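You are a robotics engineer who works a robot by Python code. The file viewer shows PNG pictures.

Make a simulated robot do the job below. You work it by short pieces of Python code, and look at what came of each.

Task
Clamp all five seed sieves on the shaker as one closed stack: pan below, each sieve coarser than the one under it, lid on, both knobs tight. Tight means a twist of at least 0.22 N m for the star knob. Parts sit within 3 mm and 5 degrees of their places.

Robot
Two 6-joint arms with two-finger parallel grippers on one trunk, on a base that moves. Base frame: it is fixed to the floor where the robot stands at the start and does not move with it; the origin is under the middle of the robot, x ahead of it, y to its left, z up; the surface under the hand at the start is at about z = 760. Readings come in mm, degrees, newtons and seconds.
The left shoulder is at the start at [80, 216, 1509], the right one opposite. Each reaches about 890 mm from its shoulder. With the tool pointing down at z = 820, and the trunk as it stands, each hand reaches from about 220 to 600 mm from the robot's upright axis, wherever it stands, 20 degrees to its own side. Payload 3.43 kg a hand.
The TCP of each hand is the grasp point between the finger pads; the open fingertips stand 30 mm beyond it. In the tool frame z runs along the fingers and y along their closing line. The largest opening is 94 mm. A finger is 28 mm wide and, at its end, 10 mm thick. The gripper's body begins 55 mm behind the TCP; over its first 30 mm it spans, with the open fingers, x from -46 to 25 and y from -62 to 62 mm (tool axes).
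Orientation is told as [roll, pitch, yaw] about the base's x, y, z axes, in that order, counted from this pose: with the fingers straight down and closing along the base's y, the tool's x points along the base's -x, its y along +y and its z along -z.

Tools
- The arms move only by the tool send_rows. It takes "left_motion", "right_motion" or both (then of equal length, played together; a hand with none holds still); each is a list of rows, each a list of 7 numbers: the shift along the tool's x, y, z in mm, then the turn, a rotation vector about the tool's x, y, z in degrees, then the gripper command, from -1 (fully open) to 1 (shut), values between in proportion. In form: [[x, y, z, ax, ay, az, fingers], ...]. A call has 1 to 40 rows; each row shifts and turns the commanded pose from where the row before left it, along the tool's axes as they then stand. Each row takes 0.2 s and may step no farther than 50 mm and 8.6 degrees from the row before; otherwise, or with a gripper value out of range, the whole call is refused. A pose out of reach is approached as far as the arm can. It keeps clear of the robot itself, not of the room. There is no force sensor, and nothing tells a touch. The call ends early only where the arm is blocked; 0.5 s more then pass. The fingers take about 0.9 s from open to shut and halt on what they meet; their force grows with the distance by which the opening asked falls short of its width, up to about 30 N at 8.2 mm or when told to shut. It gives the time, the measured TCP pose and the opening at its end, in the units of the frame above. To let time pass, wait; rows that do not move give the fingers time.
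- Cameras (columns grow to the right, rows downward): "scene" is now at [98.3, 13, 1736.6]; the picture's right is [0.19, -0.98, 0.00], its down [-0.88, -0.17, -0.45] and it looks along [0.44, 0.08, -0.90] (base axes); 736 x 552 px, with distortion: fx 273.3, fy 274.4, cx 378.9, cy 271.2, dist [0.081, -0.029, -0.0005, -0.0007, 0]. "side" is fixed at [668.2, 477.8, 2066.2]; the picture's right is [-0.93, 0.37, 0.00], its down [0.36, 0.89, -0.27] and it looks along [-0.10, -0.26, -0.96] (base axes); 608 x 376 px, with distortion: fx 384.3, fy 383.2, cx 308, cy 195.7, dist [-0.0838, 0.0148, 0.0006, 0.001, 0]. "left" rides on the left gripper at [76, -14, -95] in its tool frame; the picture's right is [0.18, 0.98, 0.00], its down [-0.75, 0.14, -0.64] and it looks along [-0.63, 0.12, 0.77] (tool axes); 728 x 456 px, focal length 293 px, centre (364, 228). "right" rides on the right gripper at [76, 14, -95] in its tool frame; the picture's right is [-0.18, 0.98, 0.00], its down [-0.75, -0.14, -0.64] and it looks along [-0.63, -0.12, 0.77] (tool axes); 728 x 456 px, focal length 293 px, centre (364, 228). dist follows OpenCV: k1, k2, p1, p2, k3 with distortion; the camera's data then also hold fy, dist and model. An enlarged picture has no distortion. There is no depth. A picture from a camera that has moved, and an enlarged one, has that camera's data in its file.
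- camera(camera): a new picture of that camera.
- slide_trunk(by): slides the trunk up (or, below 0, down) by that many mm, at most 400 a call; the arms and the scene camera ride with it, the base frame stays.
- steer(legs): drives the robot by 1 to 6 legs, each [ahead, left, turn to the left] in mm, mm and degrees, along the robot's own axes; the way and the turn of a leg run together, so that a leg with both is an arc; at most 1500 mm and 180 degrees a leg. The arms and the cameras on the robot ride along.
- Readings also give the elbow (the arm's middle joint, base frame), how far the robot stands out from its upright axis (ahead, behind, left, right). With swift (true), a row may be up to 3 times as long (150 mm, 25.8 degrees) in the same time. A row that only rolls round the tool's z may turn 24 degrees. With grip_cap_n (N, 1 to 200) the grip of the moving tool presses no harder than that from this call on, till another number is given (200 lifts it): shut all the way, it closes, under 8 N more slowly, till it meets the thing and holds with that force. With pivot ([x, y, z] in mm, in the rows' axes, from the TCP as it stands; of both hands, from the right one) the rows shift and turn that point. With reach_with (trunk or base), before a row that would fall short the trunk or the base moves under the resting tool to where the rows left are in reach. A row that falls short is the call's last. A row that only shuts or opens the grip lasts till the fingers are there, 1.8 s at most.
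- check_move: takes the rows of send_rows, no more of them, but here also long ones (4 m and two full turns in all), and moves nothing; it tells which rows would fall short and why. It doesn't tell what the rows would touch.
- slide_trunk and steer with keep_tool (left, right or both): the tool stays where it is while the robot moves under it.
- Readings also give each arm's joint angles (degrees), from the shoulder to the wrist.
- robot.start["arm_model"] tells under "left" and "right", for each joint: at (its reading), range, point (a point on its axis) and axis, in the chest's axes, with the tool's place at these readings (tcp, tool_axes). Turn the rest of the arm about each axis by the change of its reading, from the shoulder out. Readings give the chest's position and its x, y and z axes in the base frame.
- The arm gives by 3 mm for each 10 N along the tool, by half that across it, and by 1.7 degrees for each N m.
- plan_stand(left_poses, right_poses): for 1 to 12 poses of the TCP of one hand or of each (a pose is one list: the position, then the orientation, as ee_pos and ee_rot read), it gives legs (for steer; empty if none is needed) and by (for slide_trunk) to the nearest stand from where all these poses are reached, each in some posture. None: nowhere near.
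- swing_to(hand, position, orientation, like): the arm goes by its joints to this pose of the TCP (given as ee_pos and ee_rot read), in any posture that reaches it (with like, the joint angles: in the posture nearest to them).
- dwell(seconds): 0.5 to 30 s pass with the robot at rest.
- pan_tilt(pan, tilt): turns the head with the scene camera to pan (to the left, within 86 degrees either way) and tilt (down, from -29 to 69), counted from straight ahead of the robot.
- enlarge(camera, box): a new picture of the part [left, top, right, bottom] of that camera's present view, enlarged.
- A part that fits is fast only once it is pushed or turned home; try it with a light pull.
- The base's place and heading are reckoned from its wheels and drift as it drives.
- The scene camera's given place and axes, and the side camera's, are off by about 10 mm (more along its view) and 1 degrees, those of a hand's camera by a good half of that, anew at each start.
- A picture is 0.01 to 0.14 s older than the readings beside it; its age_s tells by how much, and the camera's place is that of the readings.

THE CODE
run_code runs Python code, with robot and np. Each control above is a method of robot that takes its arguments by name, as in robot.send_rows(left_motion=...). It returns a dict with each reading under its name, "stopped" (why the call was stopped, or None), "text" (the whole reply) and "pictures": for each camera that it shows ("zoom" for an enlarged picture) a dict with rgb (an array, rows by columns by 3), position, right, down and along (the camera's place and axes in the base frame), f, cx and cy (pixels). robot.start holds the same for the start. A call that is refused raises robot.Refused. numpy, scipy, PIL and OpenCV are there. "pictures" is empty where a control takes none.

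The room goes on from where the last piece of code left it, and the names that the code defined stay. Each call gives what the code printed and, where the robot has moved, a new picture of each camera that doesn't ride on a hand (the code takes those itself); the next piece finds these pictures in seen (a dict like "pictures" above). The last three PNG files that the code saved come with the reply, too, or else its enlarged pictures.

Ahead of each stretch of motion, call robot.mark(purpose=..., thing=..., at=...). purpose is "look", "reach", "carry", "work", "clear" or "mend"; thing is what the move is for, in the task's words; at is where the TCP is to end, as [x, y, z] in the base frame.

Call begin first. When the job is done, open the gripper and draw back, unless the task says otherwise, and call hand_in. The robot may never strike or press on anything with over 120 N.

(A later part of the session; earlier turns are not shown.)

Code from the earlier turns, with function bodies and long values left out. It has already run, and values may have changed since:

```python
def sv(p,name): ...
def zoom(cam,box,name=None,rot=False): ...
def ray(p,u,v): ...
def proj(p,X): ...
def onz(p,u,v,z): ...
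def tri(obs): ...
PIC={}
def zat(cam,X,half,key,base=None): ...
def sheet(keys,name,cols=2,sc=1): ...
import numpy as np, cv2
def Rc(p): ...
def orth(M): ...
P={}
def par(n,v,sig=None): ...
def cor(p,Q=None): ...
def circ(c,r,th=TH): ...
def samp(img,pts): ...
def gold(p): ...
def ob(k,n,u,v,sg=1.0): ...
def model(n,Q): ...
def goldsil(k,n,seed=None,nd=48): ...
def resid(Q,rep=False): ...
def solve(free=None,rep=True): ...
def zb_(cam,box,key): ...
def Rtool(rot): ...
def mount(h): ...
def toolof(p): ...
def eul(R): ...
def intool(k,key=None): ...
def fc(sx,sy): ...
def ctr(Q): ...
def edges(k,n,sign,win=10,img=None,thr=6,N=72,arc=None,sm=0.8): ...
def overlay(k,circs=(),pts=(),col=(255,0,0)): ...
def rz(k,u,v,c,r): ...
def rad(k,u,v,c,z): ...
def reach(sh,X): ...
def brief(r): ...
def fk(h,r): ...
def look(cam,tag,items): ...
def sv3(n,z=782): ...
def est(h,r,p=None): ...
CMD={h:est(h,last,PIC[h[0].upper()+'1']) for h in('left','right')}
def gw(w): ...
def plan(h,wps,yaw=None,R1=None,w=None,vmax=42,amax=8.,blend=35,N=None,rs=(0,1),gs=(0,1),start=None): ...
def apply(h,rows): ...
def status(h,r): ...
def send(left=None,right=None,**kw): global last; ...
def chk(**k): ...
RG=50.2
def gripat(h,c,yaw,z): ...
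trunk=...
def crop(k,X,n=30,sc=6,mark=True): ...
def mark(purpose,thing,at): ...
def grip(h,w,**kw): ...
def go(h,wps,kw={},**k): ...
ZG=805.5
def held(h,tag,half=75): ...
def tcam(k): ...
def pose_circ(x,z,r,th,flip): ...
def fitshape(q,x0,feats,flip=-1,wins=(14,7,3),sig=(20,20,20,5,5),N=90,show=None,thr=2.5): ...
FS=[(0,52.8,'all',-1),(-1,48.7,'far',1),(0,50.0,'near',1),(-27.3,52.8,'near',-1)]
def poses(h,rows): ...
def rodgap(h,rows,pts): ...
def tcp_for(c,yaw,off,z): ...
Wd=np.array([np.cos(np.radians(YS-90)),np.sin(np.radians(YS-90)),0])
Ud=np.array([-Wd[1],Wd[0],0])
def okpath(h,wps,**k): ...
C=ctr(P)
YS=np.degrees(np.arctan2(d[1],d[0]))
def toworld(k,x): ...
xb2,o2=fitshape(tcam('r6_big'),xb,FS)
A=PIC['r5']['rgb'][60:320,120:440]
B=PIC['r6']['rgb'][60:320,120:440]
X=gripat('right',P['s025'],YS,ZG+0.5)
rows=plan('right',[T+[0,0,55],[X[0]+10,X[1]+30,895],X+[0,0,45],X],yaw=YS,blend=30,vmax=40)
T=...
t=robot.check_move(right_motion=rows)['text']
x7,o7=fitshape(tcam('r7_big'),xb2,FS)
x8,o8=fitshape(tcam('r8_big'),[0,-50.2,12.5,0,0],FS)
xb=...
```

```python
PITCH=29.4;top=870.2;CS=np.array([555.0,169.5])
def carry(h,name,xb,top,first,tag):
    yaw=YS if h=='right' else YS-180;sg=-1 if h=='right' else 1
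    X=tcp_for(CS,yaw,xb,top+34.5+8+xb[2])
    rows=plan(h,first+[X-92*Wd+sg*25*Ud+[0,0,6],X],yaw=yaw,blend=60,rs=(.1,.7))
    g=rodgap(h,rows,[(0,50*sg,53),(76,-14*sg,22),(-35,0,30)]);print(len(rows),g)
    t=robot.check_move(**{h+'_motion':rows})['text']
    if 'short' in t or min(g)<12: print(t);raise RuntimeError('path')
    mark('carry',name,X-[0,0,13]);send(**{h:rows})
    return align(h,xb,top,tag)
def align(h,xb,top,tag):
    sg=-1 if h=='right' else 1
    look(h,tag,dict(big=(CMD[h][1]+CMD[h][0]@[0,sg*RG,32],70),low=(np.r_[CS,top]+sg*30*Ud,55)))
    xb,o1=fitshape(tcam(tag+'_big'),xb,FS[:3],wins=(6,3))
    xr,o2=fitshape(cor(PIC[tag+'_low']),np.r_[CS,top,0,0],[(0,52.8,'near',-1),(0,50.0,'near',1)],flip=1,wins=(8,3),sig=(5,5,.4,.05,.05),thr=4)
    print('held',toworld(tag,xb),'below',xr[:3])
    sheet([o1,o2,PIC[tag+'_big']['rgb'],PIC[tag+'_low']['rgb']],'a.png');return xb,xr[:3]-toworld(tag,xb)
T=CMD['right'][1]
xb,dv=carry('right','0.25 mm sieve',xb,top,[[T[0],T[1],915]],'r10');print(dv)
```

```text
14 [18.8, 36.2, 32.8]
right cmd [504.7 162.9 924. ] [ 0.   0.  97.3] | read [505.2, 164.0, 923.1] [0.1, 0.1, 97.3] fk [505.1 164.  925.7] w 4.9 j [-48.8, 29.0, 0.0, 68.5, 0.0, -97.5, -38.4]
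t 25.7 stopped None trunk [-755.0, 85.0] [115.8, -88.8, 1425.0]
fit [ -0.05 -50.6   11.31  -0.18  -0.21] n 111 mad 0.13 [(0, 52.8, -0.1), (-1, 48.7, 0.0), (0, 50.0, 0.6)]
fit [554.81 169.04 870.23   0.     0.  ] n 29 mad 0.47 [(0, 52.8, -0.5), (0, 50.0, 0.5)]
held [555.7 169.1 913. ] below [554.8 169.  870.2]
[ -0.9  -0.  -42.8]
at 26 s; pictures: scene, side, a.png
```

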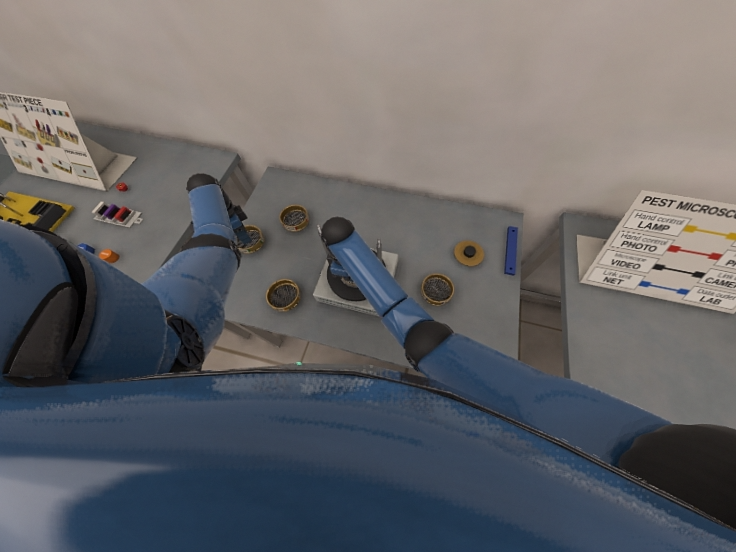

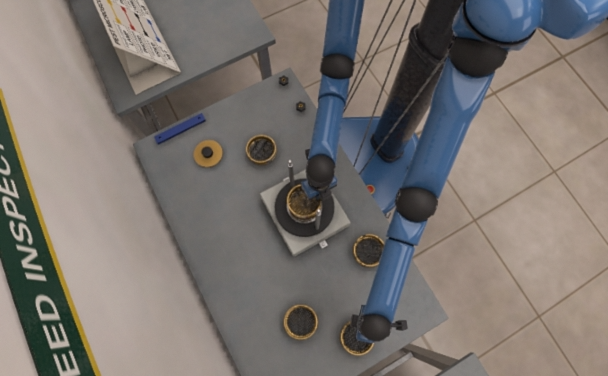

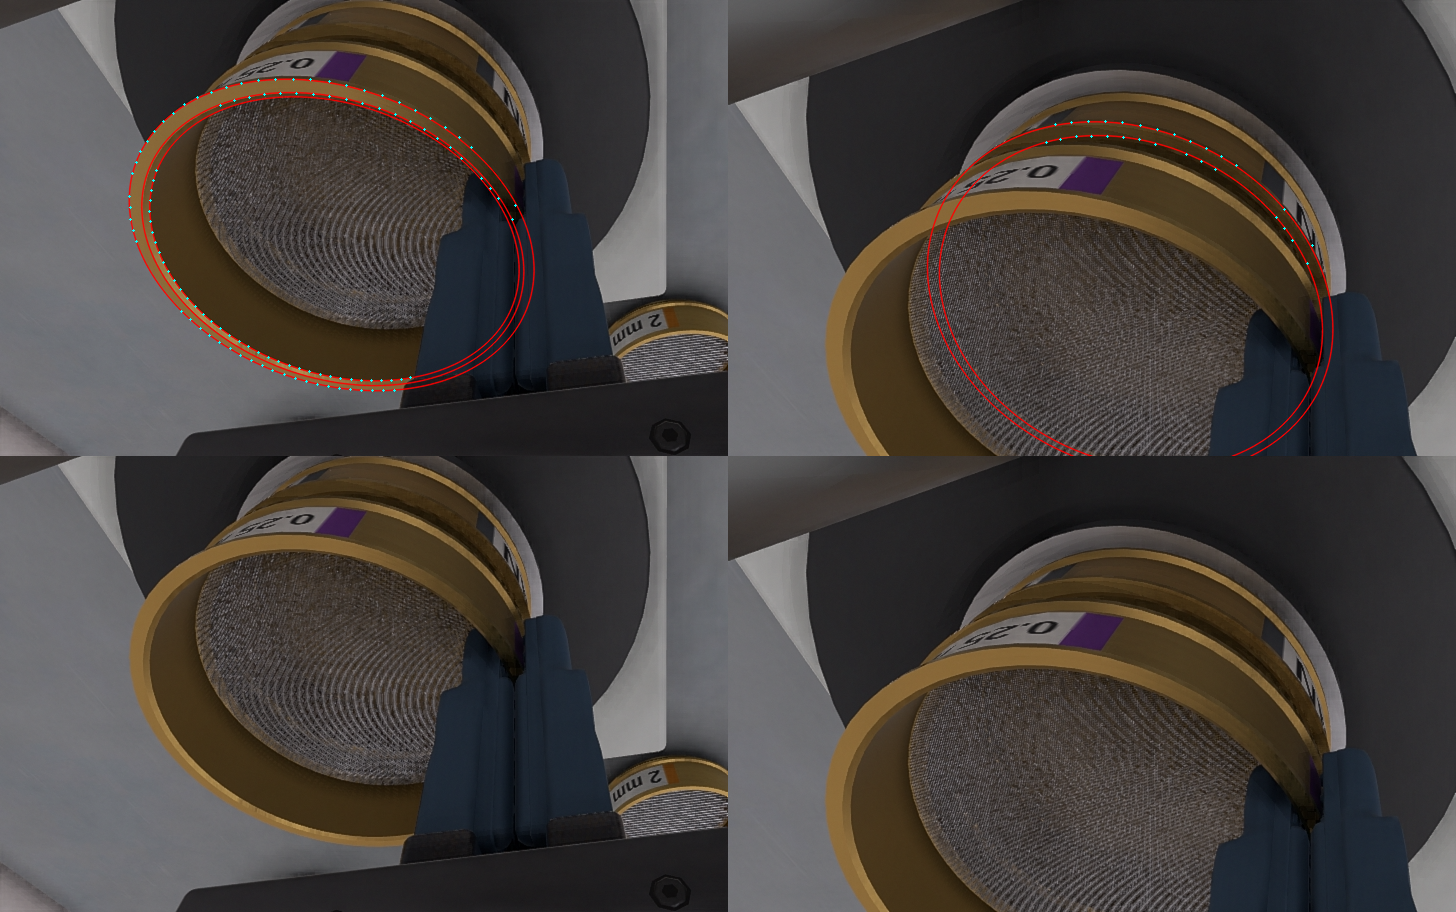

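```python
def lower(h,name,xb,dv,tag,extra=1.0):
    sg=-1 if h=='right' else 1
    X=CMD[h][1]+[dv[0]*.8,dv[1]*.8,dv[2]+PITCH-extra];mark('carry',name,X)
    go(h,[X],vmax=5)
    look(h,tag,dict(big=(CMD[h][1]+CMD[h][0]@[0,sg*RG,32],70)))
    x2,o=fitshape(tcam(tag+'_big'),xb,FS[:3],wins=(9,5,3));print('held',toworld(tag,x2));return x2,o
x2,o=lower('right','0.25 mm sieve',xb,dv,'r11')
look('left','l11',dict(shk=(np.r_[CS,870],40)))
sheet([o,'l11_shk'],'a.png')
```

```text
right cmd [504.  162.8 909.7] [ 0.   0.  97.3] | read [503.5, 162.1, 909.3] [-0.1, 0.0, 97.2] fk [503.9 163.4 910.5] w 4.9 j [-48.9, 28.8, 0.0, 66.1, -0.1, -94.9, -38.3]
t 26.8 stopped None trunk [-755.0, 85.0] [115.7, -88.7, 1425.0]
fit [  0.08 -50.19  10.88  -0.12   0.05] n 114 mad 0.14 [(0, 52.8, -0.1), (-1, 48.7, 0.1), (0, 50.0, 0.7)]
held [554.1 169.  897.1]
at 27 s; pictures: scene, side, a.png
```

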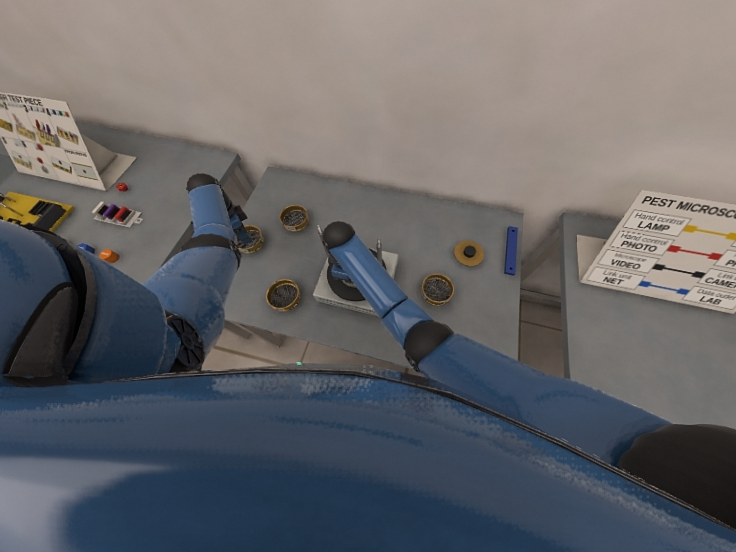

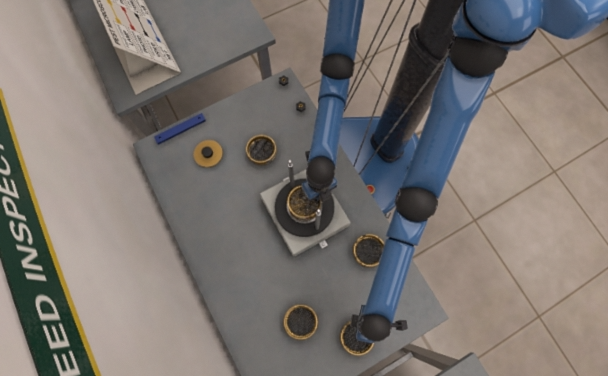

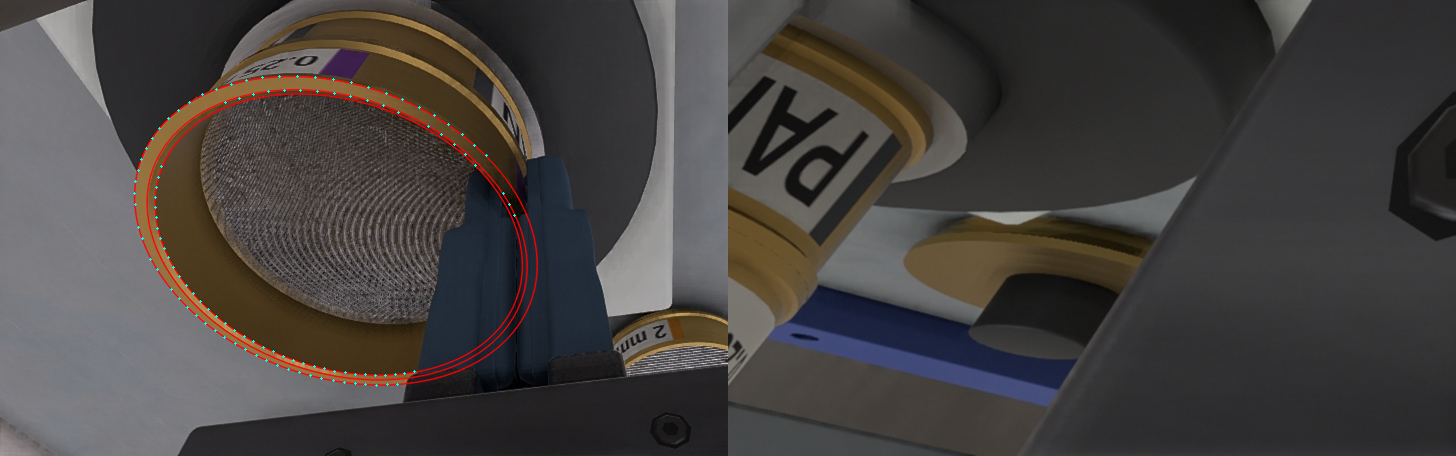

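```python
def release(h,name,tag,xb):
    sg=-1 if h=='right' else 1
    T=CMD[h][1];mark('clear',name,T+[0,0,45]);grip(h,22)
    look(h,tag,dict(big=(CMD[h][1]+CMD[h][0]@[0,sg*RG,32],70)))
    x,o=fitshape(tcam(tag+'_big'),xb,FS[:3],wins=(9,5,3));print('released',toworld(tag,x))
def pinch(h,tag):
    sg=-1 if h=='right' else 1
    look(h,tag+'a',dict(big=(CMD[h][1]+CMD[h][0]@[0,sg*RG,25],66)))
    x8,o8=fitshape(tcam(tag+'a_big'),[0,sg*RG,12,0,0],FS);print('on table',toworld(tag+'a',x8))
    if abs(x8[1]-sg*RG)>3 or abs(x8[0])>4 or not 7<x8[2]<16: sheet([o8],'a.png');raise RuntimeError('off')
    send(**{h:[[0]*6+[1]]})
    look(h,tag+'b',dict(big=(CMD[h][1]+CMD[h][0]@[0,sg*RG,25],66)))
    xb,o9=fitshape(tcam(tag+'b_big'),x8,FS);sheet([o8,o9],'b.png');return xb
def stacktop(tag,z):
    look('scene',tag,dict(shk=([556,170,z],90)))
    xs,o=fitshape(cor(PIC[tag+'_shk']),np.r_[CS,z,0,0],FS[:3],flip=1,wins=(6,3),sig=(5,5,3,1,1));sv({'rgb':o},'c.png');return xs
release('right','0.25 mm sieve','r12',x2)
T=CMD['right'][1];X=gripat('right',P['s05'],YS,ZG+1)
rows=plan('right',[T+[0,0,52],[478,40,930],X+[-5,10,75],X],yaw=YS,blend=40,vmax=40)
g=rodgap('right',rows,[(0,-25,25),(76,14,22),(-35,0,30)]);print(len(rows),g)
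for R,T in poses('right',rows): print(T)
t=robot.check_move(right_motion=rows)['text'];print(t)
if 'short' not in t and min(g)>15:
    mark('reach','0.5 mm sieve',X);send(right=rows);xb=pinch('right','r13');xs=stacktop('c13',899)
```

```text
right cmd [504.  162.8 909.7] [ 0.   0.  97.3] | read [503.5, 164.4, 908.1] [0.0, 0.0, 97.3] fk [502.8 163.3 910.1] w 21.9 j [-49.0, 28.7, 0.0, 66.2, -0.1, -94.9, -38.3]
t 27.8 stopped None trunk [-755.0, 85.0] [115.6, -88.8, 1424.9]
fit [  0.04 -50.6   10.47  -0.13  -0.05] n 122 mad 0.18 [(0, 52.8, -0.2), (-1, 48.7, 0.0), (0, 50.0, 0.7)]
released [554.2 169.3 898. ]
15 [20.1, 36.9, 33.3]
[504.  162.8 913.8]
[503.9 162.6 926.3]
[502.7 156.6 945.7]
[497.2 130.6 953.1]
[489.9  96.1 944.4]
[483.9  60.4 935.1]
[489.4  25.3 924.4]
[506.6  -6.  913.5]
[525.4 -36.4 902.6]
[544.2 -66.7 891.5]
[559.3 -91.2 870.3]
[ 564.5 -100.3  843.5]
[ 565.9 -103.1  822.9]
[ 566.7 -104.8  810.6]
[ 567.  -105.3  806.5]
every row is in reach
right cmd [ 567.  -105.3  806.5] [ 0.   0.  97.3] | read [567.0, -104.9, 804.4] [0.0, 0.0, 97.3] fk [ 565.6 -104.7  806.6] w 21.9 j [-18.7, 4.6, 0.0, 82.1, 0.0, -86.7, -68.5]
t 31.2 stopped None trunk [-755.0, 85.0] [115.6, -88.9, 1425.0]
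fit [  0.89 -50.12  11.01  -0.26  -0.13] n 151 mad 0.24 [(0, 52.8, -0.2), (-1, 48.7, 0.0), (0, 50.0, 0.4), (-27.3, 52.8, 0.7)]
on table [616.2 -99.6 793.2]
right cmd [ 567.  -105.3  806.5] [ 0.   0.  97.3] | read [565.5, -105.6, 806.5] [0.0, 0.1, 97.3] fk [ 564.8 -104.7  807.1] w 5.6 j [-18.8, 4.5, 0.0, 82.3, -0.1, -86.8, -68.5]
t 32.0 stopped None trunk [-755.0, 85.0] [115.4, -88.9, 1425.0]
fit [ -0.88 -50.82  12.15  -0.17  -0.33] n 140 mad 0.17 [(0, 52.8, -0.0), (-1, 48.7, 0.0), (0, 50.0, 0.6), (-27.3, 52.8, 0.1)]
fit [554.56 168.33 899.09   0.05   0.32] n 160 mad 0.13 [(0, 52.8, 0.0), (-1, 48.7, -0.0), (0, 50.0, 0.2)]
at 32 s; pictures: scene, side, b.png, c.png
```

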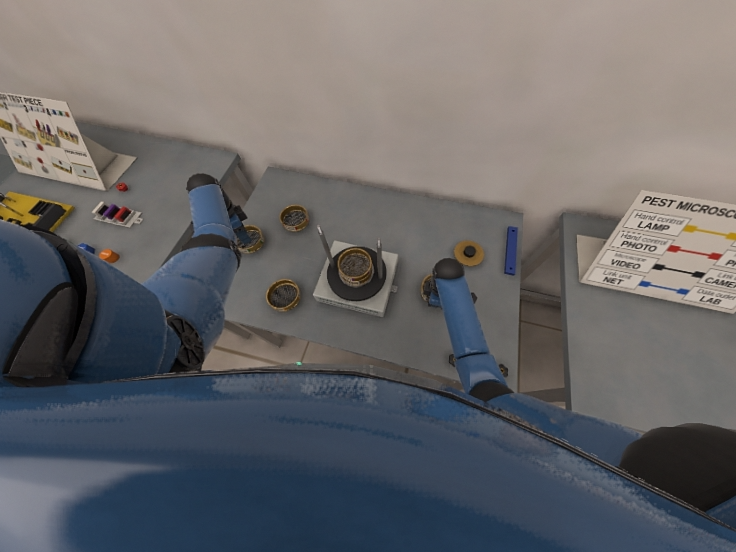

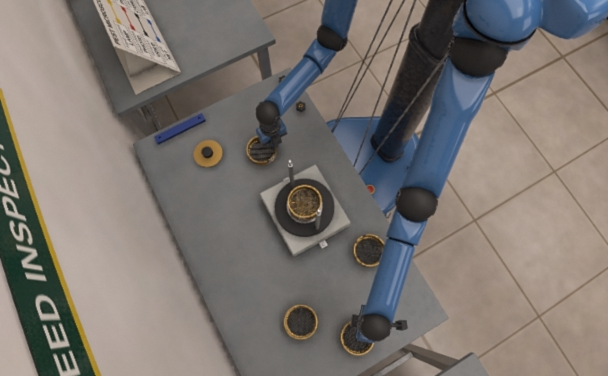

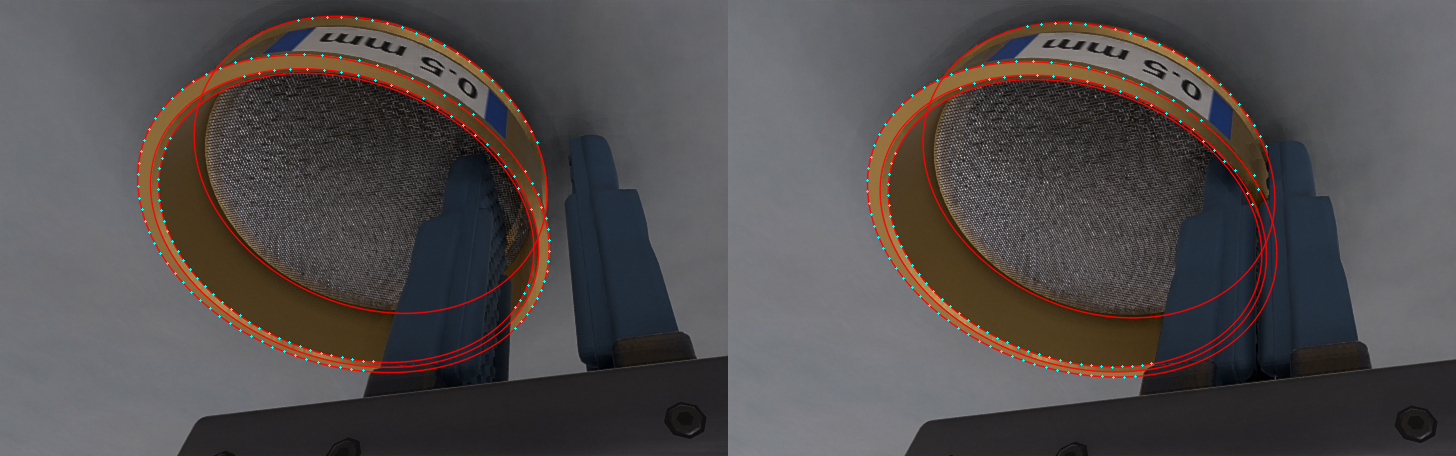

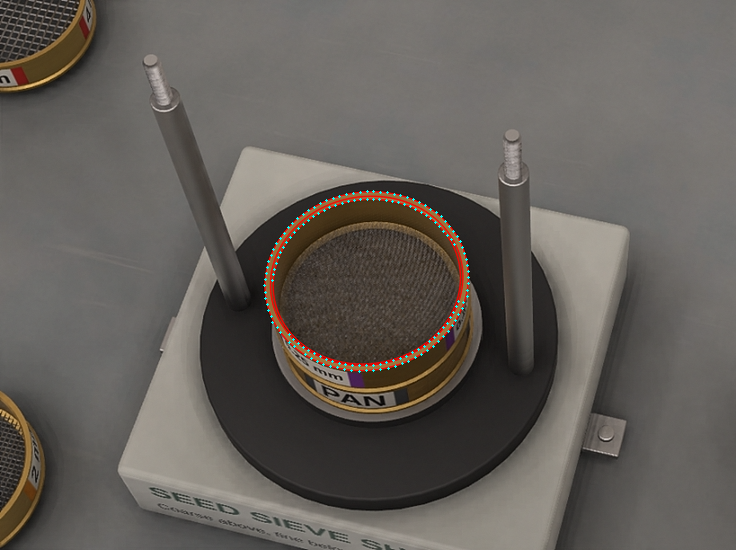

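```python
PITCH=28.8;top=898.6;CS=np.array([554.6,169.4])
T=CMD['right'][1]
xb,dv=carry('right','0.5 mm sieve',xb,top,[[T[0]-5,T[1]+5,890],[440,20,945]],'r14');print(dv)
```

```text
15 [18.1, 36.6, 33.7]
right cmd [504.3 162.  953.3] [ 0.   0.  97.3] | read [505.9, 161.8, 952.1] [0.1, 0.1, 97.3] fk [505.1 162.5 955.6] w 5.0 j [-48.7, 29.1, 0.0, 73.7, 0.0, -102.8, -38.5]
t 35.5 stopped None trunk [-755.0, 85.0] [115.7, -88.8, 1425.0]
fit [ -0.89 -51.2   12.52  -0.41  -0.49] n 94 mad 0.15 [(0, 52.8, -0.2), (-1, 48.7, 0.0), (0, 50.0, 0.5)]
fit [555.29 168.55 898.61   0.    -0.  ] n 16 mad 0.24 [(0, 52.8, -0.3), (0, 50.0, 0.2)]
held [557.9 168.6 940.9] below [555.3 168.5 898.6]
[ -2.6  -0.  -42.3]
at 35 s; pictures: scene, side, a.png
```

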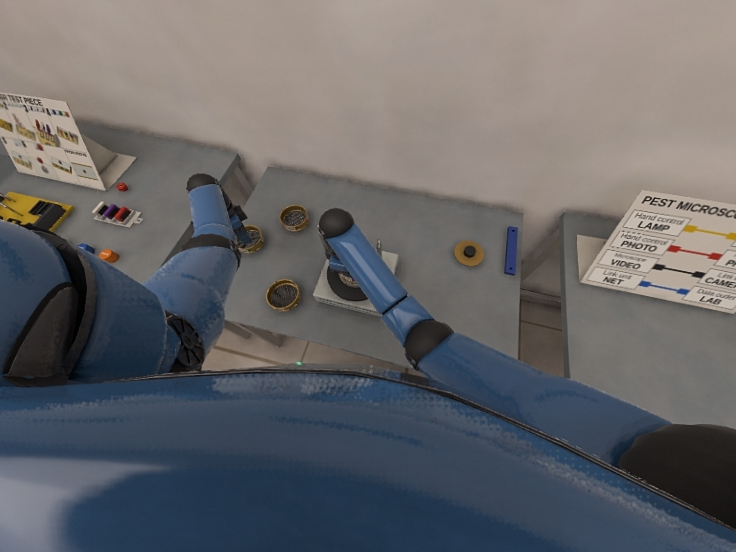

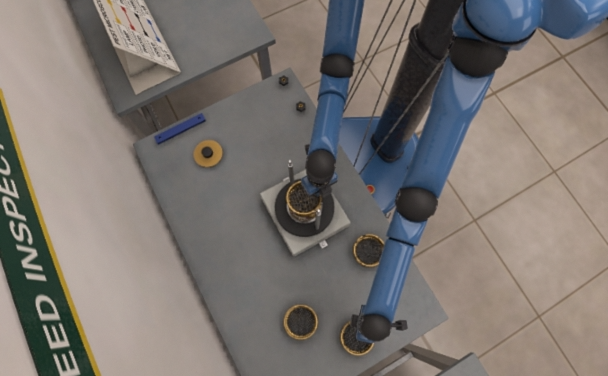

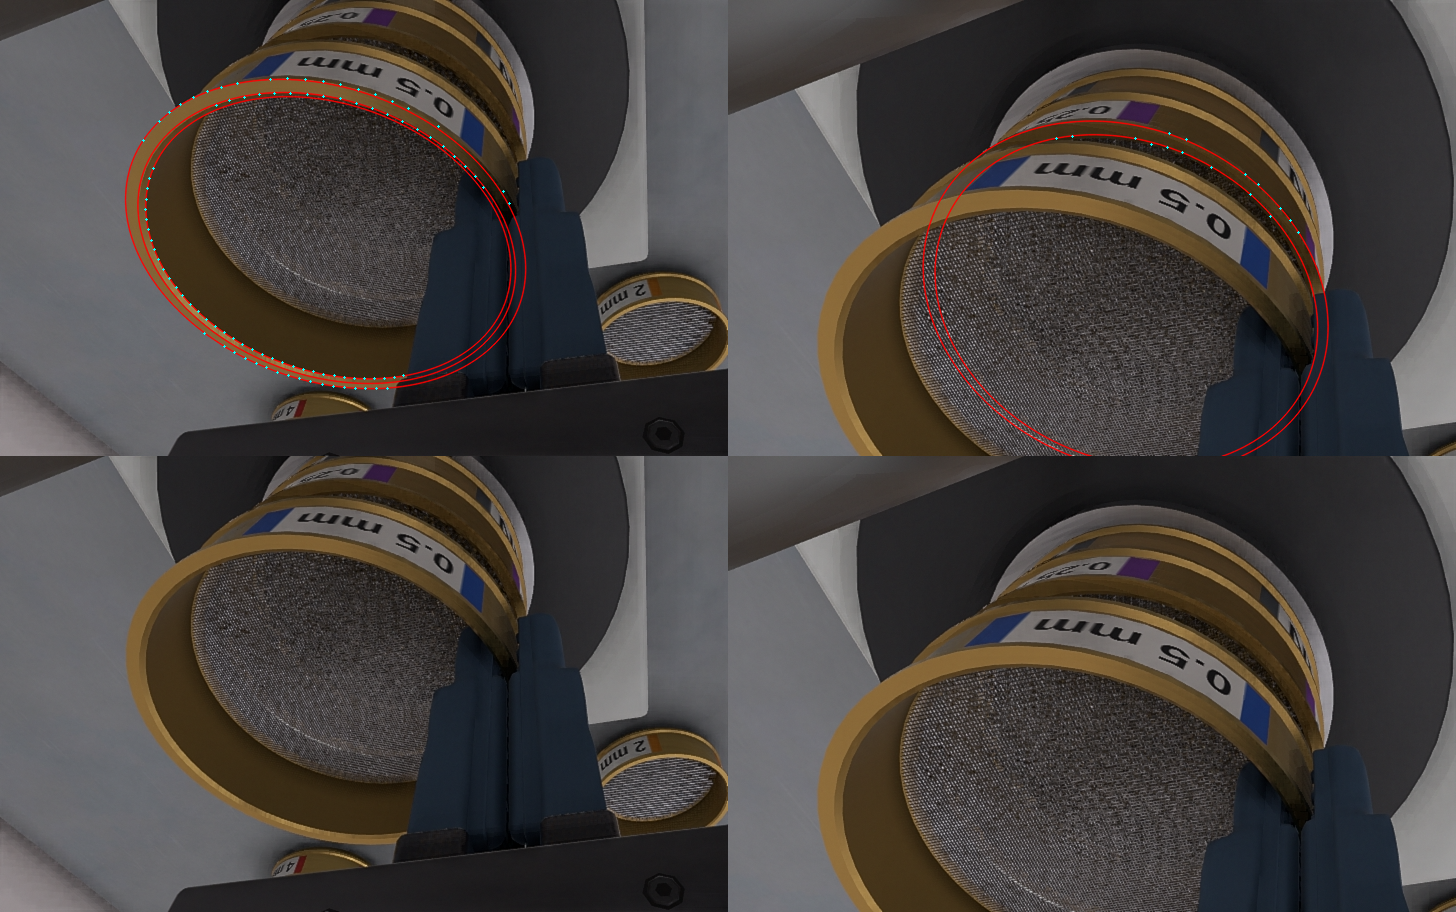

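```python
def lower(h,name,xb,dv,tag,extra=1.0):
    sg=-1 if h=='right' else 1
    X=CMD[h][1]+[dv[0]*.8,dv[1]*.8,dv[2]+PITCH-extra];mark('carry',name,X)
    go(h,[np.r_[X[:2],CMD[h][1][2]-4],X],vmax=4.5,blend=2)
    look(h,tag,dict(big=(CMD[h][1]+CMD[h][0]@[0,sg*RG,32],70)))
    x2,o=fitshape(tcam(tag+'_big'),xb,FS[:3],wins=(9,5,3));print('held',toworld(tag,x2));return x2,o
x2,o=lower('right','0.5 mm sieve',xb,dv,'r15')
look('side','s15',dict(shk=(np.r_[CS,900],40)))
sheet([o,'s15_shk'],'a.png')
```

```text
right cmd [502.2 162.  938.8] [ 0.   0.  97.3] | read [502.3, 161.5, 938.5] [-0.1, 0.0, 97.3] fk [502.5 162.3 939.4] w 5.0 j [-49.0, 28.5, 0.0, 71.8, -0.1, -100.2, -38.3]
t 36.8 stopped None trunk [-755.0, 85.0] [116.0, -88.7, 1424.9]
fit [ -0.89 -51.06  12.46  -0.28  -0.41] n 109 mad 0.15 [(0, 52.8, -0.1), (-1, 48.7, 0.1), (0, 50.0, 0.6)]
held [553.  169.9 925.9]
at 37 s; pictures: scene, side, a.png
```

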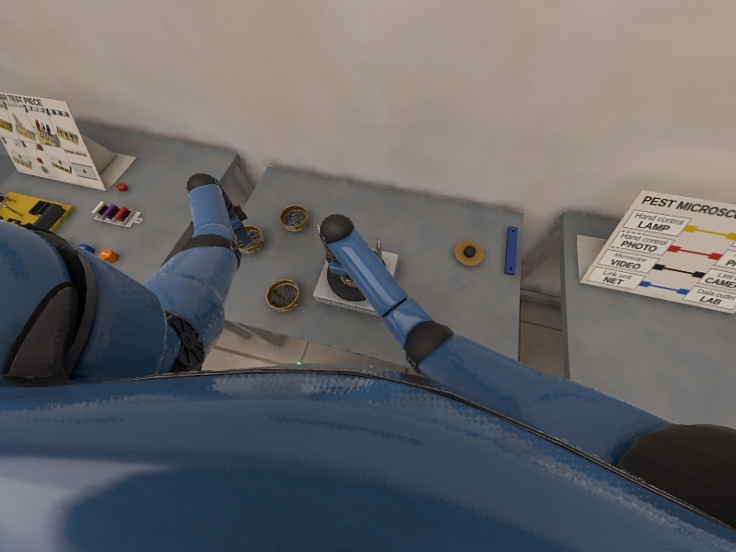

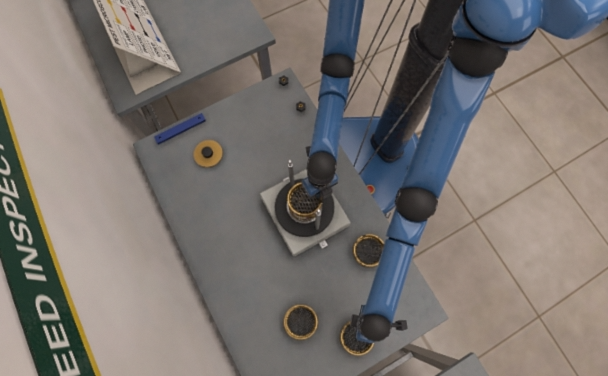

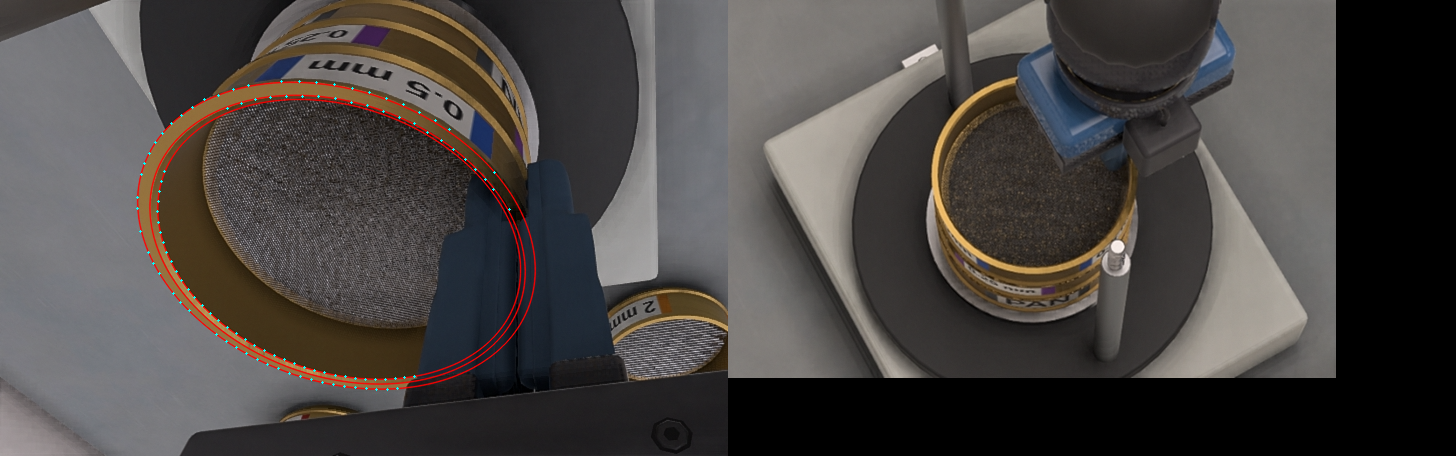

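```python
release('right','0.5 mm sieve','r16',x2)
T=CMD['right'][1];X=np.r_[P['lid'],985]
rows=plan('right',[T+[0,0,42],[478,40,962],[600,-90,955],X],yaw=20,w=62,blend=40,vmax=44,rs=(.4,1),gs=(.5,1))
g=rodgap('right',rows,[(0,-25,25),(76,14,22),(-35,0,30)]);print(len(rows),g)
for R,T in poses('right',rows)[:8]: print(T)
t=robot.check_move(right_motion=rows)['text'];print(t)
if 'short' not in t and min(g)>15:
    mark('clear','0.5 mm sieve',X);send(right=rows);xs=stacktop('c16',927)
    look('left','l16',dict(big=(sv3('s1'),66)))
    x,o=fitshape(cor(PIC['l16_big']),np.r_[P['s1'],793.5,0,0],FS,flip=1,wins=(8,3));sv({'rgb':o},'a.png')
```

```text
right cmd [502.2 162.  938.8] [ 0.   0.  97.3] | read [501.1, 161.3, 939.5] [-0.1, 0.0, 97.3] fk [500.7 161.9 939.9] w 22.1 j [-49.1, 28.4, 0.0, 72.0, -0.1, -100.4, -38.2]
t 37.6 stopped None trunk [-755.0, 85.0] [115.2, -88.9, 1425.0]
fit [ -0.76 -51.66  12.61  -0.25  -0.01] n 118 mad 0.21 [(0, 52.8, -0.2), (-1, 48.7, 0.0), (0, 50.0, 0.5)]
released [552.  168.9 926.3]
19 [20.9, 38.7, 35.1]
[502.2 162.  942.4]
[502.  161.1 953. ]
[500.5 153.6 968.7]
[496.  130.8 975.5]
[489.8  99.6 971.2]
[484.1  61.7 965.5]
[495.4  23.6 961.3]
[522.   -6.9 959.5]
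every row is in reach
right cmd [ 802.7 -165.4  985. ] [ 0.  0. 20.] | read [802.2, -165.8, 984.6] [0.2, 0.1, 19.7] fk [ 801.5 -165.9  985.5] w 62.1 j [-2.0, 40.5, 0.0, 59.2, 0.2, -99.7, -7.7]
t 41.9 stopped None trunk [-755.0, 85.0] [115.7, -89.0, 1425.0]
fit [552.97 167.91 927.42  -0.19   0.19] n 143 mad 0.21 [(0, 52.8, -0.1), (-1, 48.7, -0.0), (0, 50.0, 0.3)]
fit [553.94 617.83 794.    -0.13   0.29] n 156 mad 0.20 [(0, 52.8, -0.1), (-1, 48.7, 0.1), (0, 50.0, 0.5), (-27.3, 52.8, 0.5)]
at 42 s; pictures: scene, side, c.png, a.png
```

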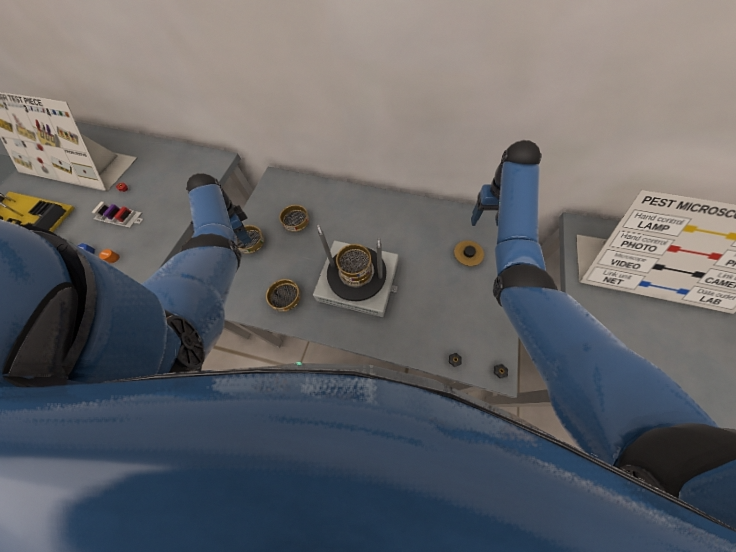

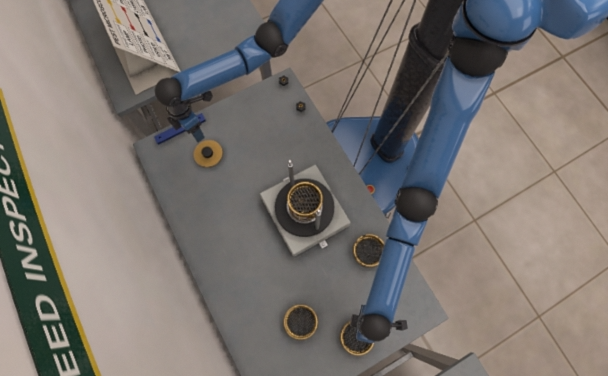

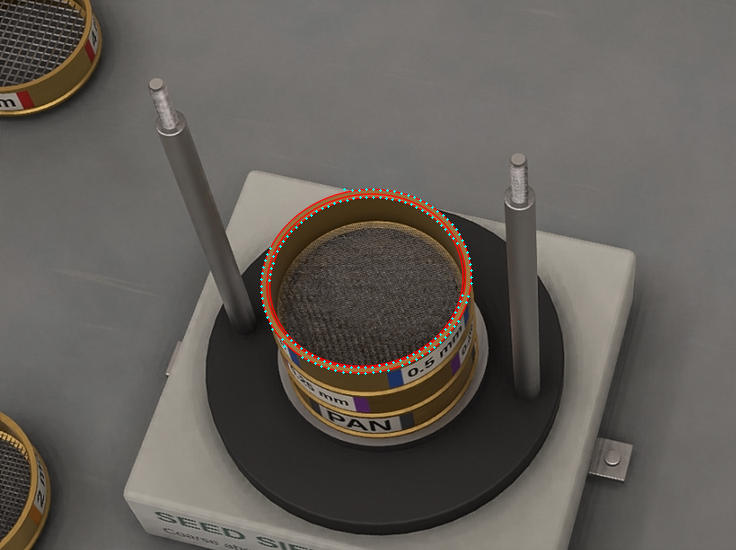

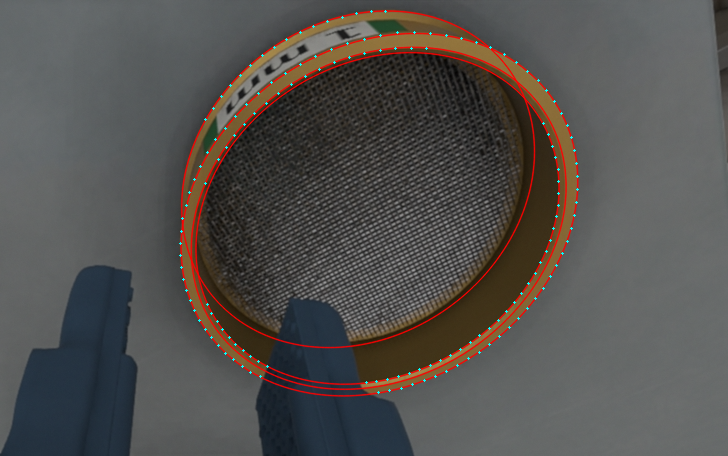

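```python
def sidetop(tag,z):
    look('side',tag,dict(shk=([556,170,z],60)))
    xs,o=fitshape(cor(PIC[tag+'_shk']),np.r_[CS,z,0,0],[(0,52.8,'all',-1),(0,49.3,'all',1)],flip=1,wins=(7,3),sig=(5,5,.5,.1,.1));print('side: off axis',xs[:2]-ctr(P));return o
o=sidetop('s16',927.2)
def rodtop(k,n,win=4):
    q=cor(PIC[k]);x,o=fitshape(q,np.r_[P[n],0,0],[(0,3.1,'near',-1)],flip=1,wins=(4,2),sig=(3,3,.01,.01,.01),N=30);return x[:2]-P[n][:2]
for k in['c9_shk','c13_shk','c16_shk']:
    xr,_=fitshape(cor(PIC[k]),np.r_[C,P['ring'][0],0,0],[(0,58.05,'near',-1)],flip=1,wins=(5,3),sig=(3,3,.1,.05,.05),thr=6);print(k,'ring',xr[:2]-C)
sheet([o,crop('c16_shk',P['rodR']),crop('c16_shk',P['rodL'])],'a.png',3)
```

```text
fit [553.38 171.2  931.37  -0.01   0.01] n 175 mad 0.21 [(0, 52.8, 0.2), (0, 49.3, -0.2)]
side: off axis [-1.8  1.1]
fit [556.74 169.5  840.8    0.     0.  ] n 31 mad 0.05 [(0, 58.05, 0.0)]
c9_shk ring [ 1.6 -0.6]
fit [556.72 169.51 840.8    0.     0.  ] n 31 mad 0.05 [(0, 58.05, 0.0)]
c13_shk ring [ 1.6 -0.6]
fit [556.48 169.24 840.8    0.     0.  ] n 31 mad 0.04 [(0, 58.05, -0.0)]
c16_shk ring [ 1.3 -0.9]
c16_shk pred 515.1 159.4
c16_shk pred 152.3 84.3
at 42 s; pictures: a.png
```

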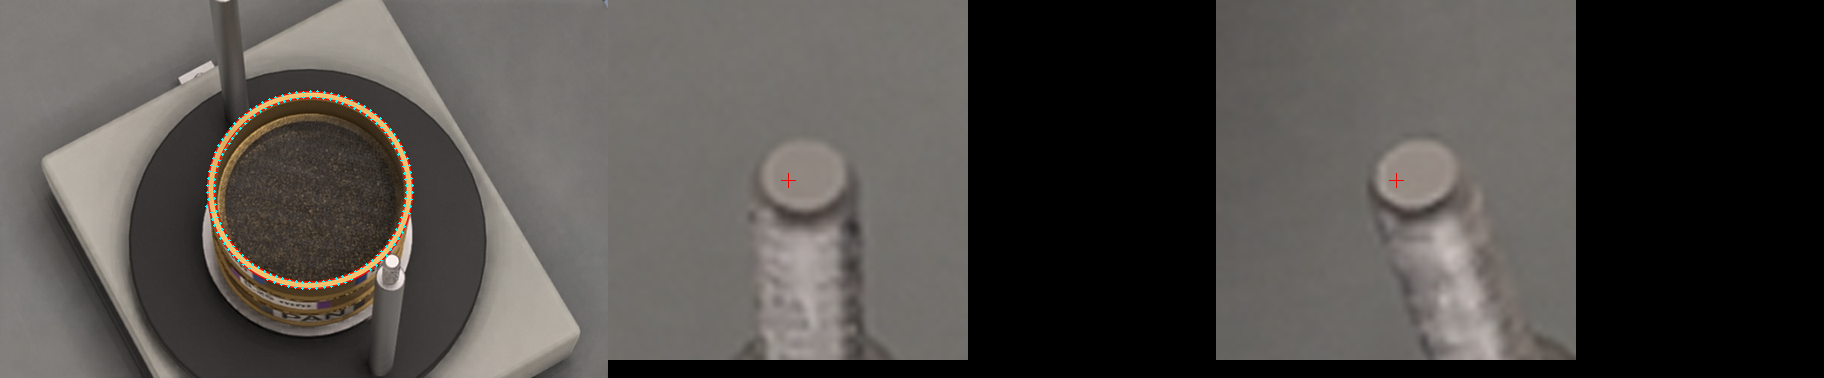

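```python
X=gripat('left',[553.9,618.0],-35,ZG+1);mark('reach','1 mm sieve',X)
trunk(-68)
go('left',[X],yaw=-35,w=22,vmax=5)
xb=pinch('left','l17')
```

```text
left cmd [528.  576.8 811.8] [ -0.3   0.2 -34.9] | read [528.3, 576.0, 812.1] [-0.2, 0.2, -34.9] fk [527.9 576.4 812.2] w 29.9 j [39.8, 42.4, 0.0, 36.7, -0.2, -79.4, -84.6]
right cmd [ 802.7 -165.4  917. ] [ 0.  0. 20.] | read [800.0, -166.1, 916.8] [0.2, -0.1, 19.7] fk [ 800.8 -166.8  915.7] w 62.1 j [-2.0, 40.3, 0.0, 59.4, 0.2, -99.7, -7.8]
t 43.3 None [-687.0, 153.0] [115.8, -89.7, 1356.0]
left cmd [525.1 576.9 806.5] [  0.   0. -35.] | read [525.5, 575.7, 807.4] [0.1, -0.1, -34.9] fk [526.  576.4 807. ] w 21.8 j [40.0, 41.9, 0.0, 36.7, 0.0, -78.4, -85.0]
t 44.1 stopped None trunk [-687.0, 153.0] [115.8, -89.6, 1356.0]
fit [-0.13 50.19 12.7   0.37  0.13] n 145 mad 0.31 [(0, 52.8, -0.3), (-1, 48.7, 0.1), (0, 50.0, 0.3), (-27.3, 52.8, 0.8)]
on table [554.8 618.3 793.9]
left cmd [525.1 576.9 806.5] [  0.   0. -35.] | read [524.3, 575.8, 806.3] [0.1, -0.1, -34.8] fk [525.3 576.4 806.7] w 4.8 j [40.1, 41.9, 0.0, 36.6, 0.1, -78.4, -85.0]
t 44.9 stopped None trunk [-687.0, 153.0] [115.8, -89.8, 1356.0]
fit [-0.27 50.52 12.91  0.15 -0.03] n 124 mad 0.27 [(0, 52.8, -0.3), (-1, 48.7, 0.1), (0, 50.0, 0.6), (-27.3, 52.8, 0.0)]
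at 45 s; pictures: scene, side, b.png
```

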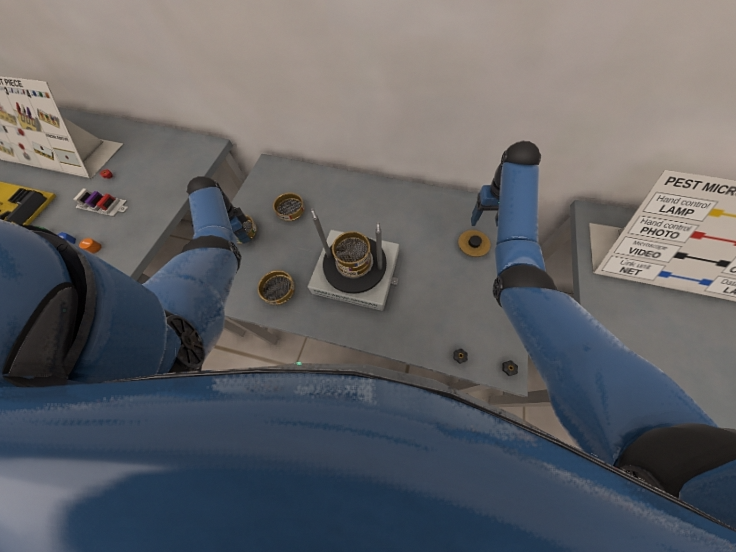

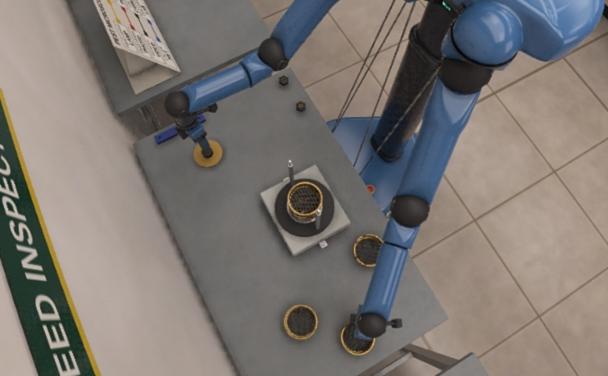

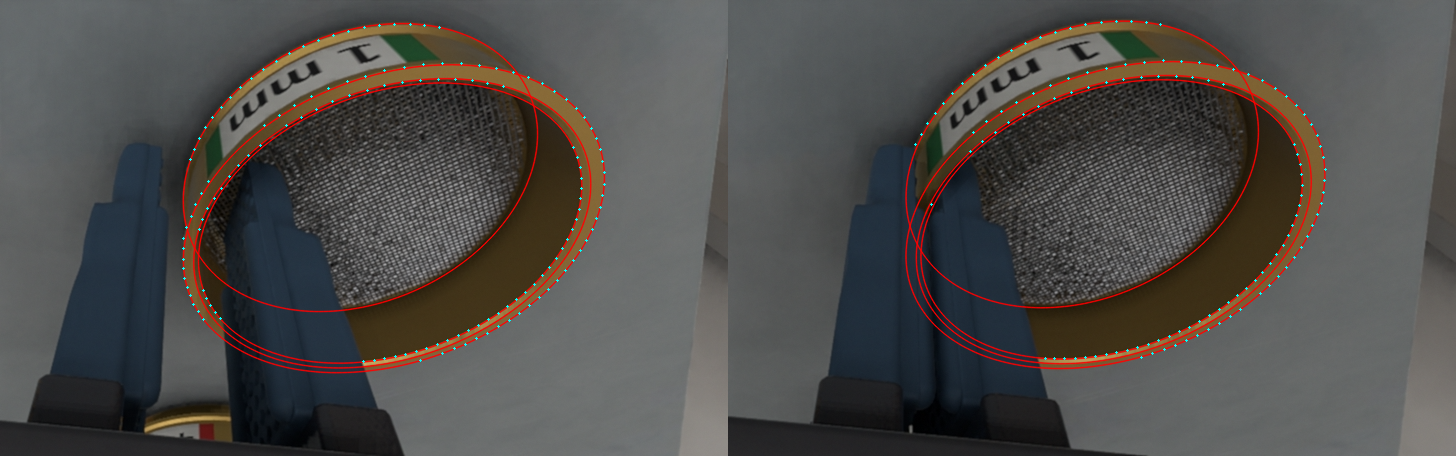

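```python
top=926.2;PITCH=28.5;CS=np.array([553.2,169.6])
mark('carry','1 mm sieve',tcp_for(CS,YS-180,xb,968))
trunk(153)
xb,dv=carry('left','1 mm sieve',xb,top,[[405,300,985]],'l18');print(dv)
```

```text
left cmd [525.1 576.9 959.5] [  0.   0. -35.] | read [527.3, 576.4, 958.8] [-0.1, 0.0, -35.1] fk [526.  576.3 959.6] w 4.8 j [40.1, 41.6, 0.0, 37.7, 0.0, -79.3, -85.0]
right cmd [ 802.7 -165.4 1070. ] [ 0.  0. 20.] | read [800.7, -166.7, 1068.5] [0.2, 0.0, 19.7] fk [ 801.9 -166.8 1068.2] w 62.1 j [-2.0, 40.3, 0.0, 59.8, 0.2, -100.1, -7.8]
t 47.3 None [-840.0, 0.0] [117.2, -89.5, 1506.6]
18 [19.9, 37.8, 33.5]
left cmd [503.1 163.4 981.6] [  0.    0.  -82.7] | read [502.9, 162.7, 981.0] [-0.1, 0.0, -82.6] fk [504.3 162.4 982. ] w 4.8 j [-5.7, -1.0, 0.0, 105.4, 0.0, -104.4, -86.9]
t 51.6 stopped None trunk [-840.0, 0.0] [116.7, -89.8, 1506.7]
fit [-0.22 50.39 12.83  0.31  0.06] n 97 mad 0.23 [(0, 52.8, -0.3), (-1, 48.7, 0.1), (0, 50.0, 0.4)]
fit [552.64 168.94 926.2   -0.    -0.  ] n 13 mad 0.23 [(0, 50.0, 0.1)]
held [553.1 169.9 967.6] below [552.6 168.9 926.2]
[ -0.4  -1.  -41.4]
at 52 s; pictures: scene, side, a.png
```

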